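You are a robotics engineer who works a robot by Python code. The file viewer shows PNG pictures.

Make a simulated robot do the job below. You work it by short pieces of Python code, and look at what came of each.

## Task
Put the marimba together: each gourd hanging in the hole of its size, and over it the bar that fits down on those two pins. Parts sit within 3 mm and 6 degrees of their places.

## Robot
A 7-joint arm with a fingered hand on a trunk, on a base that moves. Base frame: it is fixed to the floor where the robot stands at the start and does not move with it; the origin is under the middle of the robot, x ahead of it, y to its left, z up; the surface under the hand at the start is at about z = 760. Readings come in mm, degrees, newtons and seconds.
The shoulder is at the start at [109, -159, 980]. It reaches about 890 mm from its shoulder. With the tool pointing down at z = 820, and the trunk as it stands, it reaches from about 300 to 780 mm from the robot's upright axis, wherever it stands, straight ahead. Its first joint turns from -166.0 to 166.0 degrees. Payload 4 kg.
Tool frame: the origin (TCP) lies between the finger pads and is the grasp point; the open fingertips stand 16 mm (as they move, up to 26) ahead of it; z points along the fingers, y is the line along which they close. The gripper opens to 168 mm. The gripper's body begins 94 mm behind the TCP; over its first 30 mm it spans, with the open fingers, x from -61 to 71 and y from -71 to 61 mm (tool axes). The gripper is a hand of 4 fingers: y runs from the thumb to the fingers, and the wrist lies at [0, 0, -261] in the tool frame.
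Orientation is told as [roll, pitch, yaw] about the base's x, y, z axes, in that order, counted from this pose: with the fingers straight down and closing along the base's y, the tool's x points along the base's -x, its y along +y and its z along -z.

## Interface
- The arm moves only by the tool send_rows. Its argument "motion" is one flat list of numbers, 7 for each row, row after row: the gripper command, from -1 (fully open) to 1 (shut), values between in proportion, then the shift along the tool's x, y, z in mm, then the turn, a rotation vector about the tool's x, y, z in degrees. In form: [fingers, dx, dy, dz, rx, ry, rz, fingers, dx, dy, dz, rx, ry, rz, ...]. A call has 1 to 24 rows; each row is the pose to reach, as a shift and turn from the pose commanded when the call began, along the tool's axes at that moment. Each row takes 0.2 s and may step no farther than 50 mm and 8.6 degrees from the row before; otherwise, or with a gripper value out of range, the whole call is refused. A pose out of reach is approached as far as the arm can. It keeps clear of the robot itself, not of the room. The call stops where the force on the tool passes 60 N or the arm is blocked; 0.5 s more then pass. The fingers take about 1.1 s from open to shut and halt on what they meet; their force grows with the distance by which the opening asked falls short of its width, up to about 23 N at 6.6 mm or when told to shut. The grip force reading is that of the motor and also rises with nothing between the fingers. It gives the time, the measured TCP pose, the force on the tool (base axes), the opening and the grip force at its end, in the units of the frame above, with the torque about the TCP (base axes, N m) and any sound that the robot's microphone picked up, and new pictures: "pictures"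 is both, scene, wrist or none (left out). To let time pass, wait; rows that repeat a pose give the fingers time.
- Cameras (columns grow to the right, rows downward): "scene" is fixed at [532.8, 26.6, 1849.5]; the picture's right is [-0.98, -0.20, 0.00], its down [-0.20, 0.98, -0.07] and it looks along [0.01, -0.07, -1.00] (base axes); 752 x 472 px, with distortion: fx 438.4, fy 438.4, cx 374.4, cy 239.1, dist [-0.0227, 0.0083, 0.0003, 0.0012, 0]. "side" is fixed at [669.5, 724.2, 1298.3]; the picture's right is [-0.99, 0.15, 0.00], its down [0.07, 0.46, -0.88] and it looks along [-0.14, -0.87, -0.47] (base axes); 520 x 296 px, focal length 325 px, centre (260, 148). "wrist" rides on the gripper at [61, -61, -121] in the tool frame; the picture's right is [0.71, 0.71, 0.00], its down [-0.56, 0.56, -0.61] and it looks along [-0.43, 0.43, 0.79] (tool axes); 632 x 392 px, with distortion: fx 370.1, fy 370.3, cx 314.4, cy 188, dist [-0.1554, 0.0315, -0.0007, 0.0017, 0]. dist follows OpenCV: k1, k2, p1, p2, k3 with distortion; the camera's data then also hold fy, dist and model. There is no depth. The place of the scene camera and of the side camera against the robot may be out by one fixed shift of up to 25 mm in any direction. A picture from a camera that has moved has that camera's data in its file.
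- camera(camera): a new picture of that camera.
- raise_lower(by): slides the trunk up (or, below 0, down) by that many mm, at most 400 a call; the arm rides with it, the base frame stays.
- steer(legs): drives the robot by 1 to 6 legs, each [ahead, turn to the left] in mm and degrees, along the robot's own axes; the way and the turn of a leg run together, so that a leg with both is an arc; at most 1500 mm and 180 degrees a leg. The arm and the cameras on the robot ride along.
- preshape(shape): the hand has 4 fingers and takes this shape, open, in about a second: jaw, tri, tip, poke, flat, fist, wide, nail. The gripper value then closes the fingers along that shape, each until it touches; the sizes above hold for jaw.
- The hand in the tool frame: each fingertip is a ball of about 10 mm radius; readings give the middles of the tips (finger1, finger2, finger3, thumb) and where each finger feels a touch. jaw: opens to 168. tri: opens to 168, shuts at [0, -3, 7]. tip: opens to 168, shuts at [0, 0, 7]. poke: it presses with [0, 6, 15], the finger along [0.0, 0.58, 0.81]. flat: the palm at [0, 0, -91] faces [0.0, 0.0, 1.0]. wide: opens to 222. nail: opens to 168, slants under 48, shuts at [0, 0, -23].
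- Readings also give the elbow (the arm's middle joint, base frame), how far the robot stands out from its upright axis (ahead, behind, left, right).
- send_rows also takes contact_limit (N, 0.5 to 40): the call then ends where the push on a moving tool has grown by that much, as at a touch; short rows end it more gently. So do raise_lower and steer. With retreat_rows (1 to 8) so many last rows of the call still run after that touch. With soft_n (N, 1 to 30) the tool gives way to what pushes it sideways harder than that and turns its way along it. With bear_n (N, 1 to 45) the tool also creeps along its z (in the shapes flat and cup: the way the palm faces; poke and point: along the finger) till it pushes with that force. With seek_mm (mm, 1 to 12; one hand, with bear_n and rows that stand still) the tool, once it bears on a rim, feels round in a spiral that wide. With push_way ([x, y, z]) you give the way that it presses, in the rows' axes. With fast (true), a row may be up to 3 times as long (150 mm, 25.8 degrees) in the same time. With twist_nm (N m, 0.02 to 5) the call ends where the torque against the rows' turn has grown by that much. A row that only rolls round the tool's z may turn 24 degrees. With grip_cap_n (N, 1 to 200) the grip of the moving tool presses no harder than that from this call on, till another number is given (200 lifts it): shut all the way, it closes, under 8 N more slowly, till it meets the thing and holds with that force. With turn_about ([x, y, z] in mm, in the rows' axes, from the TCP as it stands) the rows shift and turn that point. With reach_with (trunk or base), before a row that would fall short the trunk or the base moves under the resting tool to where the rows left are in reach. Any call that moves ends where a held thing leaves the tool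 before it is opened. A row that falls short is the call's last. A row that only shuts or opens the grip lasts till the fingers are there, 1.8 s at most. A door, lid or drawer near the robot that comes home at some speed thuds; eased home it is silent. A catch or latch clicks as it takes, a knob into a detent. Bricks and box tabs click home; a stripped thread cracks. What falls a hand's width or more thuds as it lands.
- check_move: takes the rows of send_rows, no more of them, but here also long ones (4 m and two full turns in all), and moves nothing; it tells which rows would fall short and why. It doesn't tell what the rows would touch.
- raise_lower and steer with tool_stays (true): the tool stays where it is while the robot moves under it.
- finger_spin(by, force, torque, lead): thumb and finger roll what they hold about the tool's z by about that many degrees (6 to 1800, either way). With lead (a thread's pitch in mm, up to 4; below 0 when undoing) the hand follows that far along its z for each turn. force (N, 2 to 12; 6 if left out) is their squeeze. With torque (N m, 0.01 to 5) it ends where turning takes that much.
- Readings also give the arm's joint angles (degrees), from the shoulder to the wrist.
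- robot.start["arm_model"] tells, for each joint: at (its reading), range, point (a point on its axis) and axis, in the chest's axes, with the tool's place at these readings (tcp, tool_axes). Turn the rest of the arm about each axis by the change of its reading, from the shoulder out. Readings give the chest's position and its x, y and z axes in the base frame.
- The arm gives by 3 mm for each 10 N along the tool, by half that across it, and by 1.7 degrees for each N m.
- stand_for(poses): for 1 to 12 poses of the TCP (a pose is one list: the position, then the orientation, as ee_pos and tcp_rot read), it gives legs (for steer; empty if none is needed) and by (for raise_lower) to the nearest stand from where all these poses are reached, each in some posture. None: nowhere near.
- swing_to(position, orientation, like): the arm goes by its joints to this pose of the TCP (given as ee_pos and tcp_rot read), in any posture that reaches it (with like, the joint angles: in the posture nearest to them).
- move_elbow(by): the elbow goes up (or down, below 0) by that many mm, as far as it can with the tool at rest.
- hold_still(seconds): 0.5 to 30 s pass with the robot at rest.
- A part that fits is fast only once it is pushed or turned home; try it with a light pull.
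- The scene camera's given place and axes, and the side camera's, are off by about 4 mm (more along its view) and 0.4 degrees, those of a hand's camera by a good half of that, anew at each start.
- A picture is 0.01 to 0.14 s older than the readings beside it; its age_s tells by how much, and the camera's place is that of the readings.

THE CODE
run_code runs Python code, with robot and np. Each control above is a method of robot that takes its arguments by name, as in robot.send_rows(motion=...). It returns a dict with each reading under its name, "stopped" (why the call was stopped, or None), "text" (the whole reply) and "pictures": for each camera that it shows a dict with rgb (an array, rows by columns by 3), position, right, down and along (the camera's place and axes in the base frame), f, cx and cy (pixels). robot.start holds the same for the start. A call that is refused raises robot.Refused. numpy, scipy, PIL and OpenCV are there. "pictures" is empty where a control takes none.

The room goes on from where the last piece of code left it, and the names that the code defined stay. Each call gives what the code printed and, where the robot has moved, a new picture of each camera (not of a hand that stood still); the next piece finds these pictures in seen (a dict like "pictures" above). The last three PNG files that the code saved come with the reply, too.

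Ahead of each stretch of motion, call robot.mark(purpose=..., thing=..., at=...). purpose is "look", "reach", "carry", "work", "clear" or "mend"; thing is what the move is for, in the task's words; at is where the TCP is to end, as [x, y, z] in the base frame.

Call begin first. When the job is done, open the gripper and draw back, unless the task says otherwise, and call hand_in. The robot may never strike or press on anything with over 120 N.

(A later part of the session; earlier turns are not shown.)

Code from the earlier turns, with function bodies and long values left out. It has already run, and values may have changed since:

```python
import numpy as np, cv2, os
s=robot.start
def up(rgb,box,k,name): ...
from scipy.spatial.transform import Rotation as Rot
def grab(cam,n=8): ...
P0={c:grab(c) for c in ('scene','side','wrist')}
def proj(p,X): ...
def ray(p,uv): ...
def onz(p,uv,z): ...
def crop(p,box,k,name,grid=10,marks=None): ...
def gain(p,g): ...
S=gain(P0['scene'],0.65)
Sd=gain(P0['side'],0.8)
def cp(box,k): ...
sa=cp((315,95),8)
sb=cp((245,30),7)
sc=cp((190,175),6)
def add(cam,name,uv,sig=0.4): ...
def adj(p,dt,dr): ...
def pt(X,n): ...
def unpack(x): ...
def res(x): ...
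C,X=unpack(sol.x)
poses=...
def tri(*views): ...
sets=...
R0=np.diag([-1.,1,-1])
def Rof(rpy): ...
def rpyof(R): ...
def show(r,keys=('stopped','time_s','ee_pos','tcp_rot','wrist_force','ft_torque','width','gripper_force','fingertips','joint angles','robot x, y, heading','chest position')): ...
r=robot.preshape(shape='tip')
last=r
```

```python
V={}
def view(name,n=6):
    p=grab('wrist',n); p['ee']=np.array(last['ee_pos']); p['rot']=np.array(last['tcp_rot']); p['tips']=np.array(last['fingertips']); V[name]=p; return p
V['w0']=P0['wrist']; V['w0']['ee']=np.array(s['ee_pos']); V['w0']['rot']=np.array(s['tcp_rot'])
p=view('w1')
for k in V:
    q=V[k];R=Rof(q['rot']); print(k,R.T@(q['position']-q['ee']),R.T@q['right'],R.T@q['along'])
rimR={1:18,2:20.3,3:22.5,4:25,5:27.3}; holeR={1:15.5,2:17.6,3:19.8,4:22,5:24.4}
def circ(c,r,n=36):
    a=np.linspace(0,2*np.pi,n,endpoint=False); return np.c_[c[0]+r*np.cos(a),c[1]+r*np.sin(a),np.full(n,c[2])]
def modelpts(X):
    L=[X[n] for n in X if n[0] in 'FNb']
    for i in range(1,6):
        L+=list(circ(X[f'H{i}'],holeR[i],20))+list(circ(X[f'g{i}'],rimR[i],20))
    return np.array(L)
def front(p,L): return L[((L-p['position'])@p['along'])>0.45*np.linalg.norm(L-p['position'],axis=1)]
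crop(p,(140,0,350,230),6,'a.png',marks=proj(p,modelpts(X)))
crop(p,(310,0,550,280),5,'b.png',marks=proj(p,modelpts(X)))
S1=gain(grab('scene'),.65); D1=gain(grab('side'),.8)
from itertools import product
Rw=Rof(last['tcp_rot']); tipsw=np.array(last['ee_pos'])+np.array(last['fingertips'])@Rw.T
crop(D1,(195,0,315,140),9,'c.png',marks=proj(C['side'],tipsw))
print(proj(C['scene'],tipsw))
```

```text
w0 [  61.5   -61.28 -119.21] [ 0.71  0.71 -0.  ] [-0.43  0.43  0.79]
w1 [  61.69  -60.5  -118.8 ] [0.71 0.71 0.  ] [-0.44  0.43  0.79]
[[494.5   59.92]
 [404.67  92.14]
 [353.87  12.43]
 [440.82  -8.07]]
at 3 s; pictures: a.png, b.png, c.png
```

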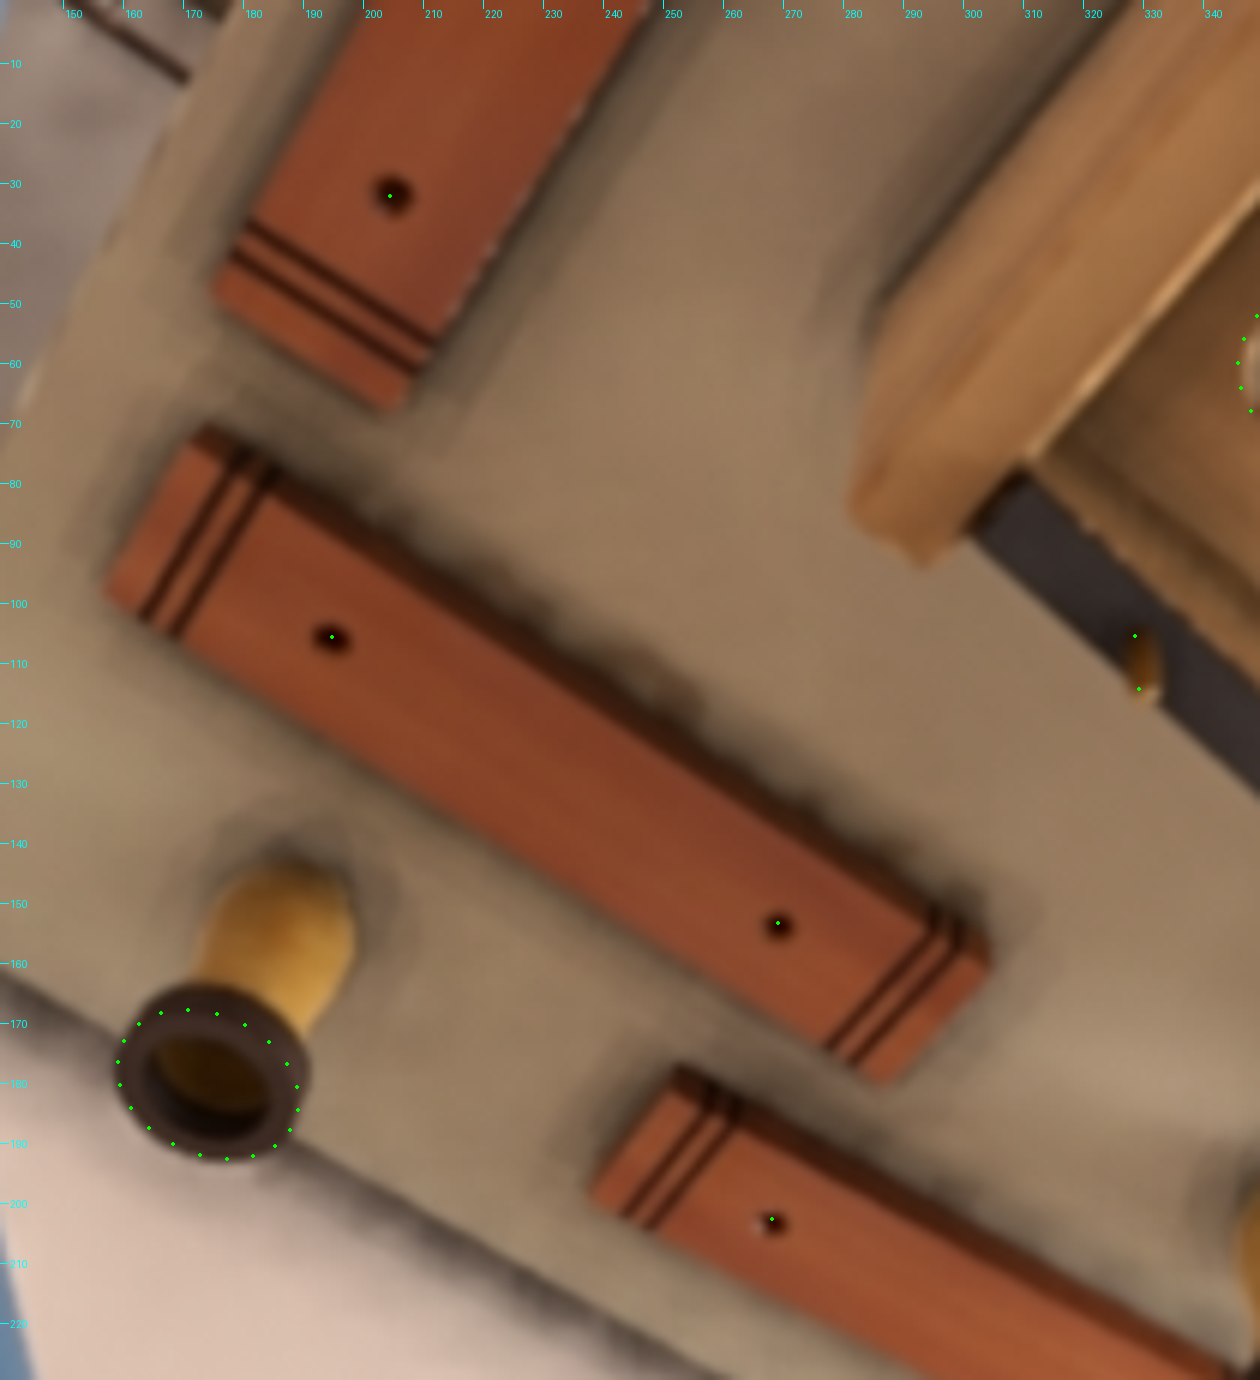

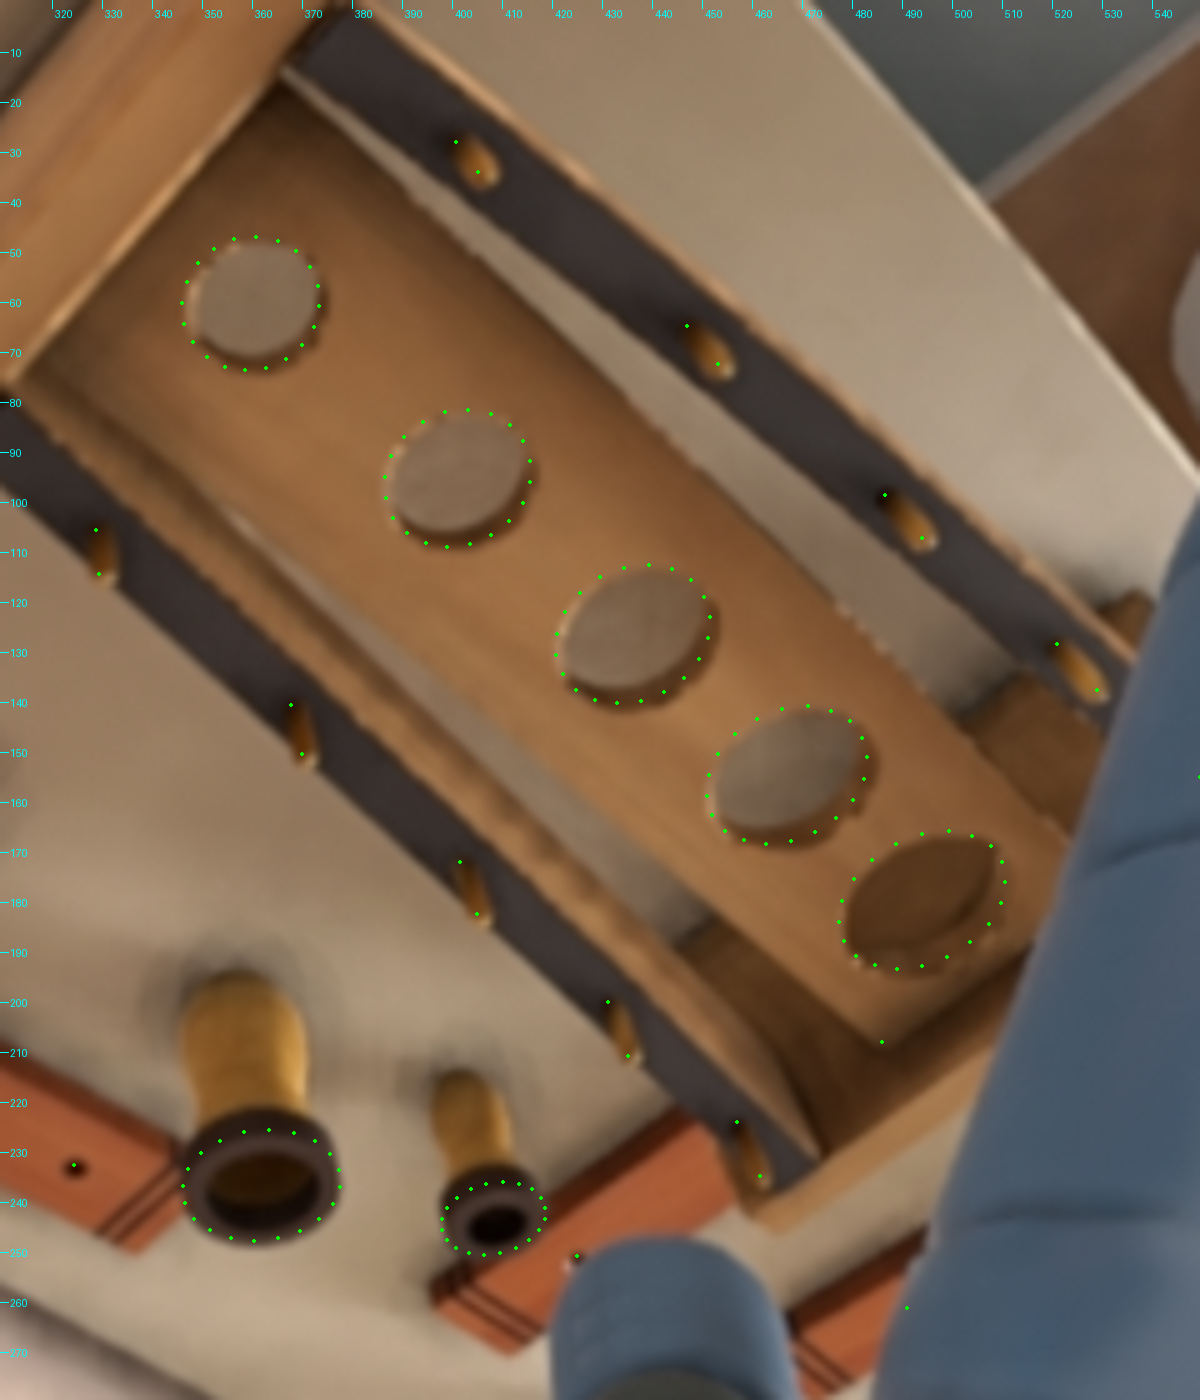

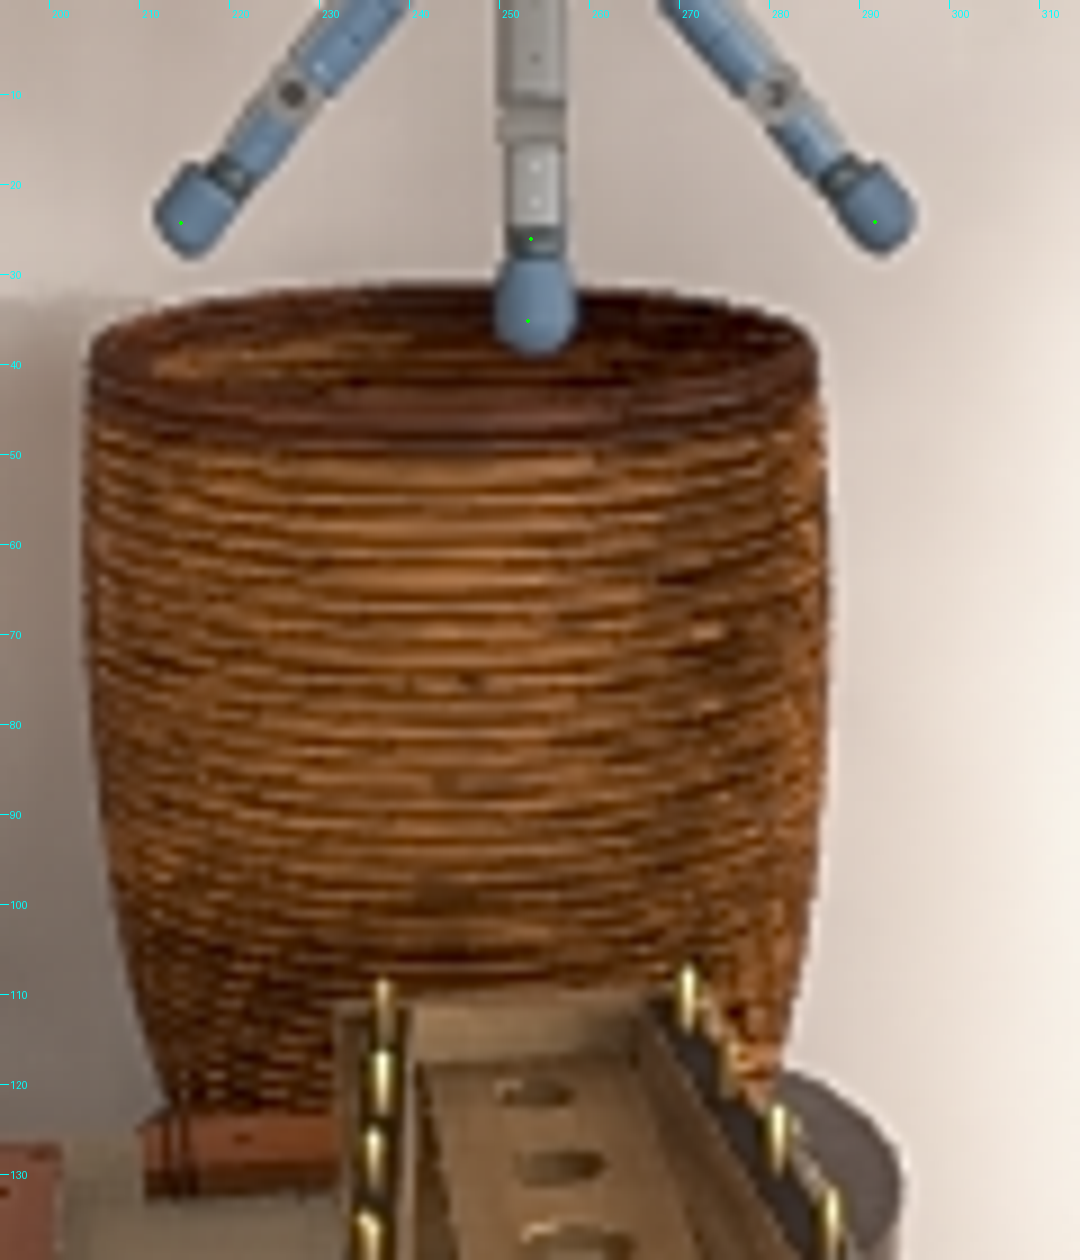

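```python
from scipy.interpolate import PchipInterpolator, CubicSpline
cmd={'p':np.array(last['ee_pos'],float),'rpy':np.array([0,0,-8.1]),'w':168.}
def gw(w): return float(np.clip(1-w/84.,-1,1))
def plan(wps,vmax=46,rmax=8.0,acc=16,vend=None,wrate=28,blend=25):
    # wps: list of (pos, rpy or yaw or None, width or None); polyline with rounded corners, eased ends
    Q=[np.r_[cmd['p'],cmd['rpy'],cmd['w']]]
    for w_ in wps:
        pos=w_[0]; o=w_[1] if len(w_)>1 else None; wd=w_[2] if len(w_)>2 else None
        o=Q[-1][3:6] if o is None else ([0,0,o] if np.isscalar(o) else o)
        Q.append(np.r_[pos,o,Q[-1][6] if wd is None else wd])
    Q=np.array(Q)
    def dist(D): return np.maximum.reduce([np.linalg.norm(D[:,:3],axis=1),np.linalg.norm(D[:,3:6],axis=1)*vmax/rmax,np.abs(D[:,6])*vmax/wrate,np.full(len(D),1e-6)])
    pts=[Q[0]]
    for i in range(1,len(Q)-1):
        la=np.linalg.norm((Q[i]-Q[i-1])[:3])+1e-6; lb=np.linalg.norm((Q[i+1]-Q[i])[:3])+1e-6
        b=blend[i-1] if hasattr(blend,'__len__') else blend
        a=Q[i]+(Q[i-1]-Q[i])*min(.5,b/la); c=Q[i]+(Q[i+1]-Q[i])*min(.5,b/lb)
        for t in np.linspace(0,1,15): pts.append((1-t)**2*a+2*t*(1-t)*Q[i]+t*t*c)
    pts.append(Q[-1]); pts=np.array(pts)
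    sL=np.r_[0,np.cumsum(dist(np.diff(pts,axis=0)))]; L=sL[-1]
    vend=acc*.6 if vend is None else vend
    n=1
    while True:
        k=np.arange(n); v=np.minimum.reduce([np.full(n,float(vmax)),acc*(k+.8),vend+acc*(n-1-k)])
        if v.sum()>=L: break
        n+=1
    ss=np.cumsum(v)*L/v.sum()
    return np.stack([np.interp(ss,sL,pts[:,j]) for j in range(7)],1)
def rows_of(T,grip=None):
    Rc=Rof(cmd['rpy']); m=[]
    for q in T:
        d=Rc.T@(q[:3]-cmd['p']); rv=Rot.from_matrix(Rc.T@Rof(q[3:6])).as_rotvec(degrees=True)
        m+=[gw(q[6]) if grip is None else grip]+[float(a) for a in d]+[float(a) for a in rv]
    return m
def run(T,quiet=False,**kw):
    global last
    for i in range(0,len(T),24):
        t=T[i:i+24]; r=robot.send_rows(motion=rows_of(t),**kw); last=r
        cmd['w']=t[-1][6]
        if r['stopped']:
            cmd['p']=np.array(r['ee_pos'],float); e=np.array(r['tcp_rot'],float); e[2]=cmd['rpy'][2]+(e[2]-cmd['rpy'][2]+180)%360-180; cmd['rpy']=e
            print('STOPPED',r['text']); return r
        cmd['p']=t[-1][:3].copy(); cmd['rpy']=t[-1][3:6].copy()
    if not quiet: show(r); print('   cmd',cmd['p'],cmd['rpy'],'err',np.array(r['ee_pos'])-cmd['p'])
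    return r
def check(T):
    idx=np.unique(np.linspace(0,len(T)-1,min(24,len(T))).round().astype(int))
    r=robot.check_move(motion=rows_of(T[idx])); print(len(T),'rows;',r['text']); return r
T=plan([([815,195,975],-92,80),([825.3,214,915],-92,80)],blend=60)
check(T)
```

```text
18 rows; every row is in reach
fingertips at the last pose, as now bent (base frame): [[831.0, 335.0, 926.0], [919.0, 210.0, 908.0], [822.0, 92.0, 926.0], [733.0, 217.0, 908.0]]
at 3 s; pictures: scene, wrist, side
```

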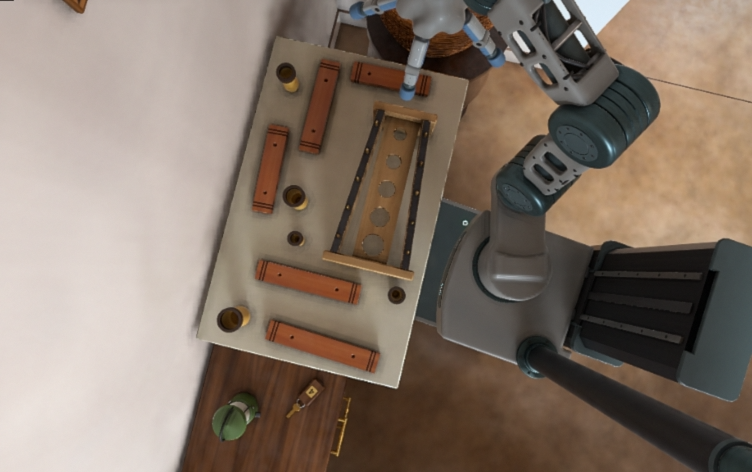

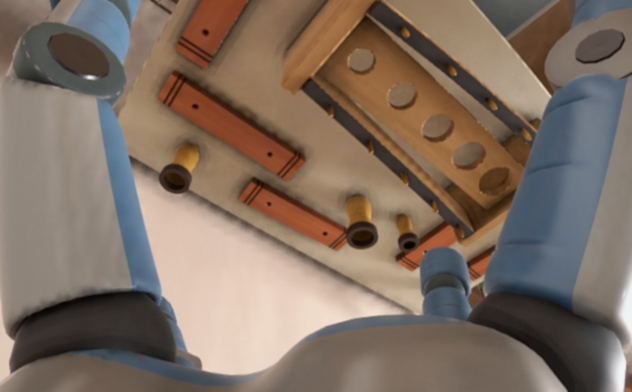

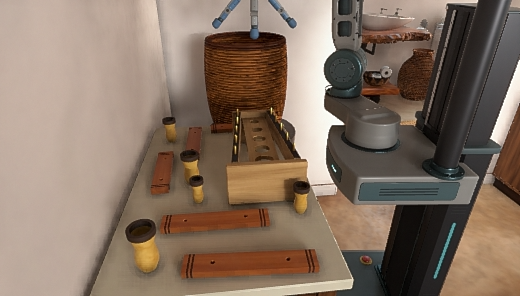

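```python
robot.mark(purpose='reach',thing='largest gourd',at=[825,214,865])
run(T)
p=view('w2')
crop(p,(120,40,520,340),4,'a.png',grid=20,marks=proj(p,np.r_[circ(X['g5'],rimR[5],24),circ(X['g5']-[0,0,11],rimR[5],24),front(p,modelpts(X))]))
D1=gain(grab('side'),.8)
tipsw=np.array(last['ee_pos'])+np.array(last['fingertips'])@Rof(last['tcp_rot']).T
crop(D1,(60,100,230,290),7,'c.png',marks=proj(C['side'],tipsw))
```

```text
stopped: None | time_s: 6.9 | ee_pos: [825.4, 213.8, 915.5] | tcp_rot: [0.2, -0.2, -92.1] | wrist_force: [-0.7, 0.1, 0.3] | ft_torque: [0.03, -0.03, -0.02] | width: 78.2 | gripper_force: 0.0 | fingertips: [[123.4, -0.1, -11.7], [-0.1, 49.6, 7.7], [-124.2, 0.4, -12.5], [0.2, -48.2, 7.0]] | joint angles: [-0.4, -39.7, 43.2, 64.2, 0.7, 72.6, 33.4] | robot x, y, heading: [187.0, -13.3, -8.2] | chest position: [186.1, -12.8, 1060.6] | joints allow a turn about the tool's z of: [140.0, -270.0]
   cmd [825.3 214.  915. ] [  0.   0. -92.] err [ 0.1 -0.2  0.5]
at 7 s; pictures: scene, wrist, side, a.png, c.png
```

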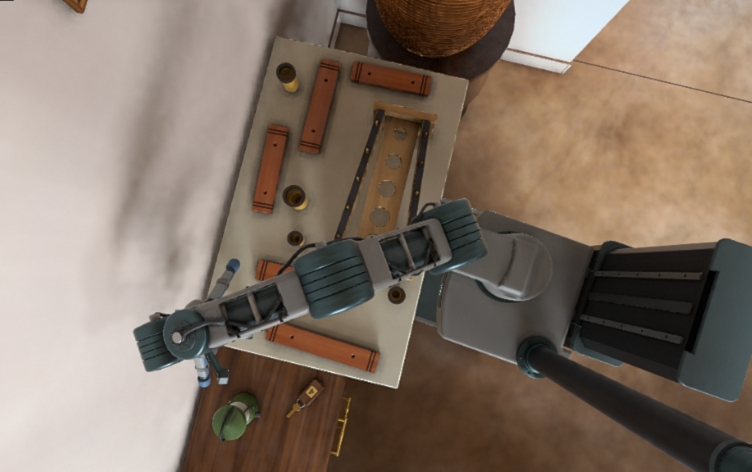

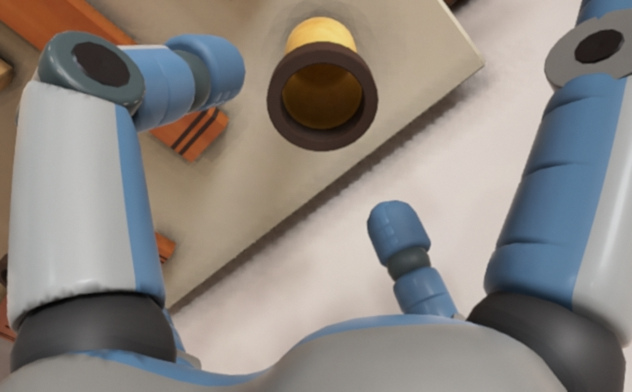

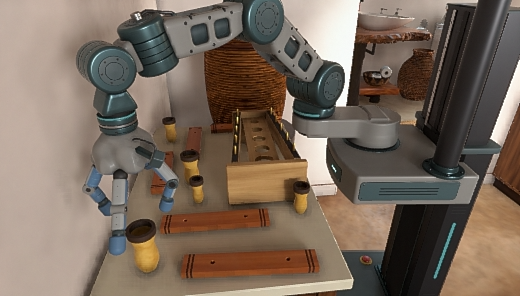

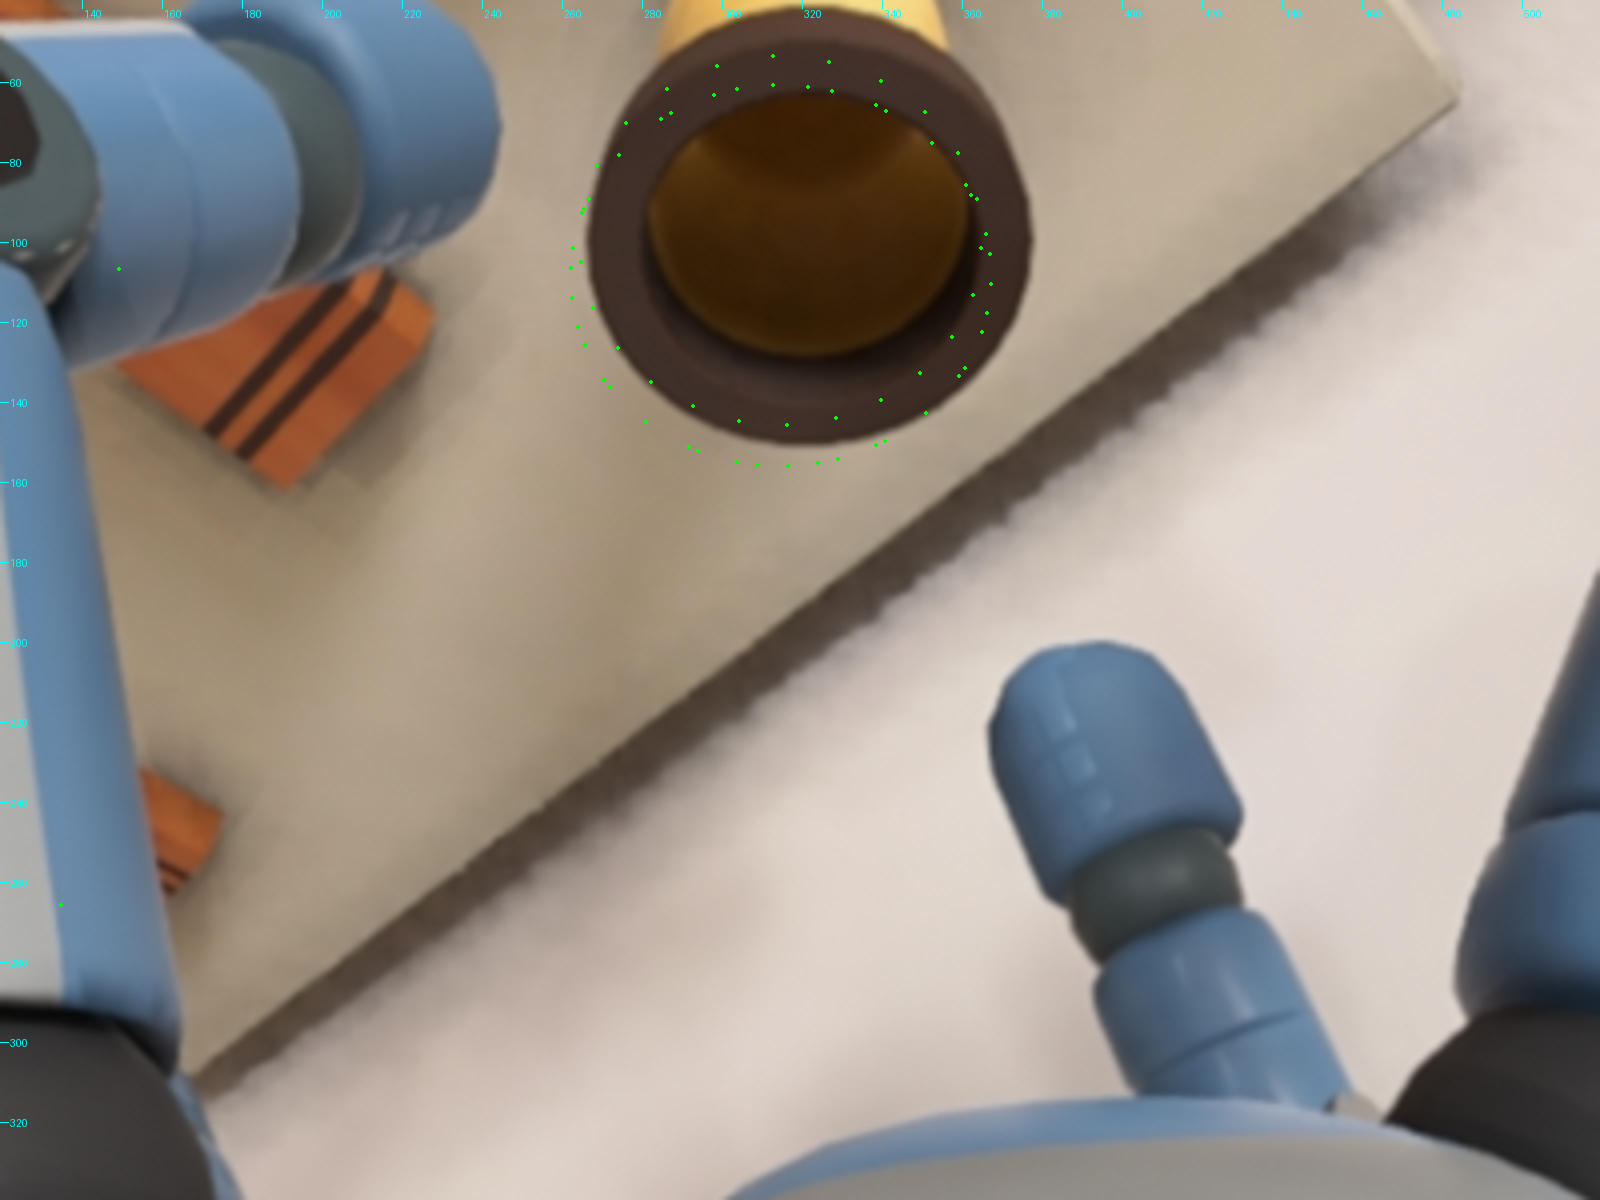

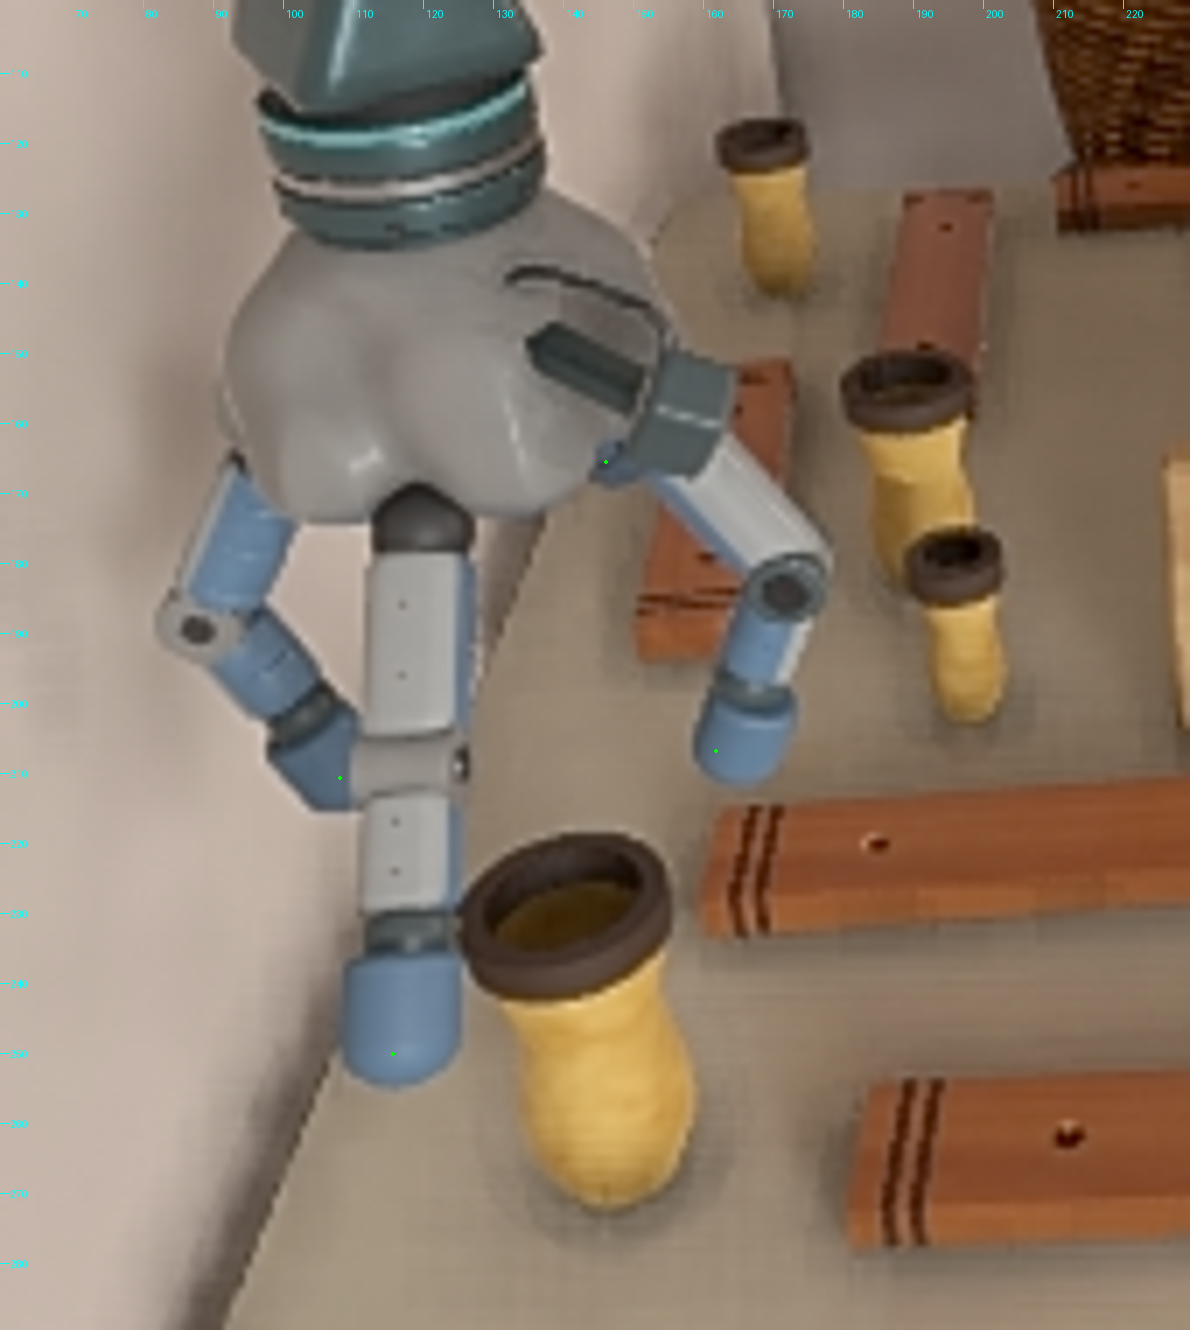

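```python
from scipy.ndimage import map_coordinates, gaussian_filter, gaussian_filter1d
V['w2']['side']=D1; 
def lum(p): return p['f32']@np.array([.3,.59,.11])
def blob(p,uv,rad):
    I=p['f32'][...,0]; u,v=uv
    for it in range(4):
        yy,xx=np.mgrid[int(v-rad-3):int(v+rad+4),int(u-rad-3):int(u+rad+4)]
        if yy.min()<0 or xx.min()<0 or yy.max()>=I.shape[0] or xx.max()>=I.shape[1]: return None
        d=np.hypot(xx-u,yy-v); W=I[yy,xx]; bg=np.median(W[(d>rad)&(d<rad+2.5)])
        lo=W[d<=rad].min()
        if lo>.7*bg: return None
        w=np.clip((bg-W)/(bg-lo)-.2,0,.6)*(d<=rad); u,v=(w*xx).sum()/w.sum(),(w*yy).sum()/w.sum()
    return np.array([u,v])
def hullpts(p,c,R,h,n=48,inner=False):
    a=proj(p,circ(c,R,180)); b=proj(p,circ(np.array(c)-[0,0,h],R,180)); m=(a.mean(0)+b.mean(0))/2
    out=[]
    for t in np.linspace(0,2*np.pi,n,endpoint=False):
        rr=[]
        for q in (a,b):
            ang=np.arctan2(*(q-m).T[::-1]); o=np.argsort(ang); rr.append(np.interp(t if t<np.pi else t-2*np.pi,ang[o],np.linalg.norm(q-m,axis=1)[o],period=2*np.pi))
        out.append((np.array([np.cos(t),np.sin(t)]),min(rr) if inner else max(rr)))
    return m,out
def edges(I,m,dirs,srch,thr):
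    E=[]
    for d,r0 in dirs:
        t=np.arange(r0-srch-2,r0+srch+2,.1); q=m+t[:,None]*d
        if q[:,0].min()<1 or q[:,1].min()<1 or q[:,0].max()>I.shape[1]-2 or q[:,1].max()>I.shape[0]-2: continue
        g=gaussian_filter1d(map_coordinates(I,[q[:,1],q[:,0]],order=1),6,order=1)*10
        k=20+np.argmax(g[20:-20])
        if g[k]>thr and 21<k<len(g)-22: E.append(q[k])
    return np.array(E)
def rimedges(p,c,R,h=11,srch=3,n=48):
    m,dirs=hullpts(p,c,R,h,n); return edges(255*(lum(p)/255)**1.5*2,m,dirs,srch,6)
def holeedges(p,c,R,h=7,srch=2.5,n=36):
    f=p['f32']; I=255*(f[...,0]-f[...,2])/(f[...,0]+f[...,2]+1)
    m,dirs=hullpts(p,c,R,h,n,inner=True); return edges(I,m,dirs,srch,8)
def cylres(p,E,c,R,h,inner=False):
    D=ray(p,E); o=p['position']; sl=D[:,:2]/D[:,2:]
    a=o[:2]+sl*(c[2]-o[2])-c[:2]; b=a-sl*h
    if inner: da_,db_=np.linalg.norm(a,axis=1),np.linalg.norm(b,axis=1); q=np.where((da_>db_)[:,None],a,b)
    else:
        t=np.clip(-(a*(b-a)).sum(1)/((b-a)**2).sum(1),0,1); q=a+t[:,None]*(b-a)
    d=np.linalg.norm(q,axis=1); nrm=q/d[:,None]
    fs=np.sqrt(1+((nrm*sl).sum(1))**2)
    return (d-R)/fs*p['f']/np.linalg.norm(c-o)
cams={'scene':P0['scene'],'side':P0['side'],**V}
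Cc={'scene':C['scene'],'side':C['side'],'w0':C['w0'],'w1':V['w1'],'w2':V['w2']}
RE={};HE={}
for cn,gs in dict(scene=[1,2,3,4,5],side=[2,3,5],w0=[4],w1=[1,3,4]).items():
    for i in gs: RE[cn,i]=rimedges(Cc[cn],X[f'g{i}'],rimR[i],srch=1.8)
RE['w2',5]=rimedges(V['w2'],X['g5']+[0,4.3,0],28.5,srch=5,n=72)
for cn,hs in dict(scene=[2,3,4,5],w0=[1,2,3,4],w1=[1,2,3,4]).items():
    for i in hs: HE[cn,i]=holeedges(Cc[cn],X[f'H{i}'],holeR[i],srch=2)
BH={}
for cn,L in dict(scene=[f'b{i}{e}' for i in range(1,6) for e in 'ab'],side=['b4a','b4b','b5a','b5b','b2a','b2b','b3a'],w0=['b3b','b2a','b2b','b4a','b5a'],w1=['b1a','b3a','b3b','b2a','b2b']).items():
    for n in L:
        q=blob(cams[cn],proj(Cc[cn],X[n])[0],{'scene':3,'side':3,'w0':4,'w1':5}[cn])
        if q is not None: BH[cn,n]=q
def marks(cn): return np.concatenate([e for (c,i),e in list(RE.items())+list(HE.items()) if c==cn and len(e)]+[q[None] for (c,n),q in BH.items() if c==cn])
crop(V['w1'],(150,20,520,260),4,'a.png',marks=marks('w1'))
crop(V['w2'],(140,0,500,290),4,'b.png',marks=marks('w2'))
crop(S,(200,50,430,370),5,'c.png',marks=marks('scene'))
```

```text
at 7 s; pictures: a.png, b.png, c.png
```

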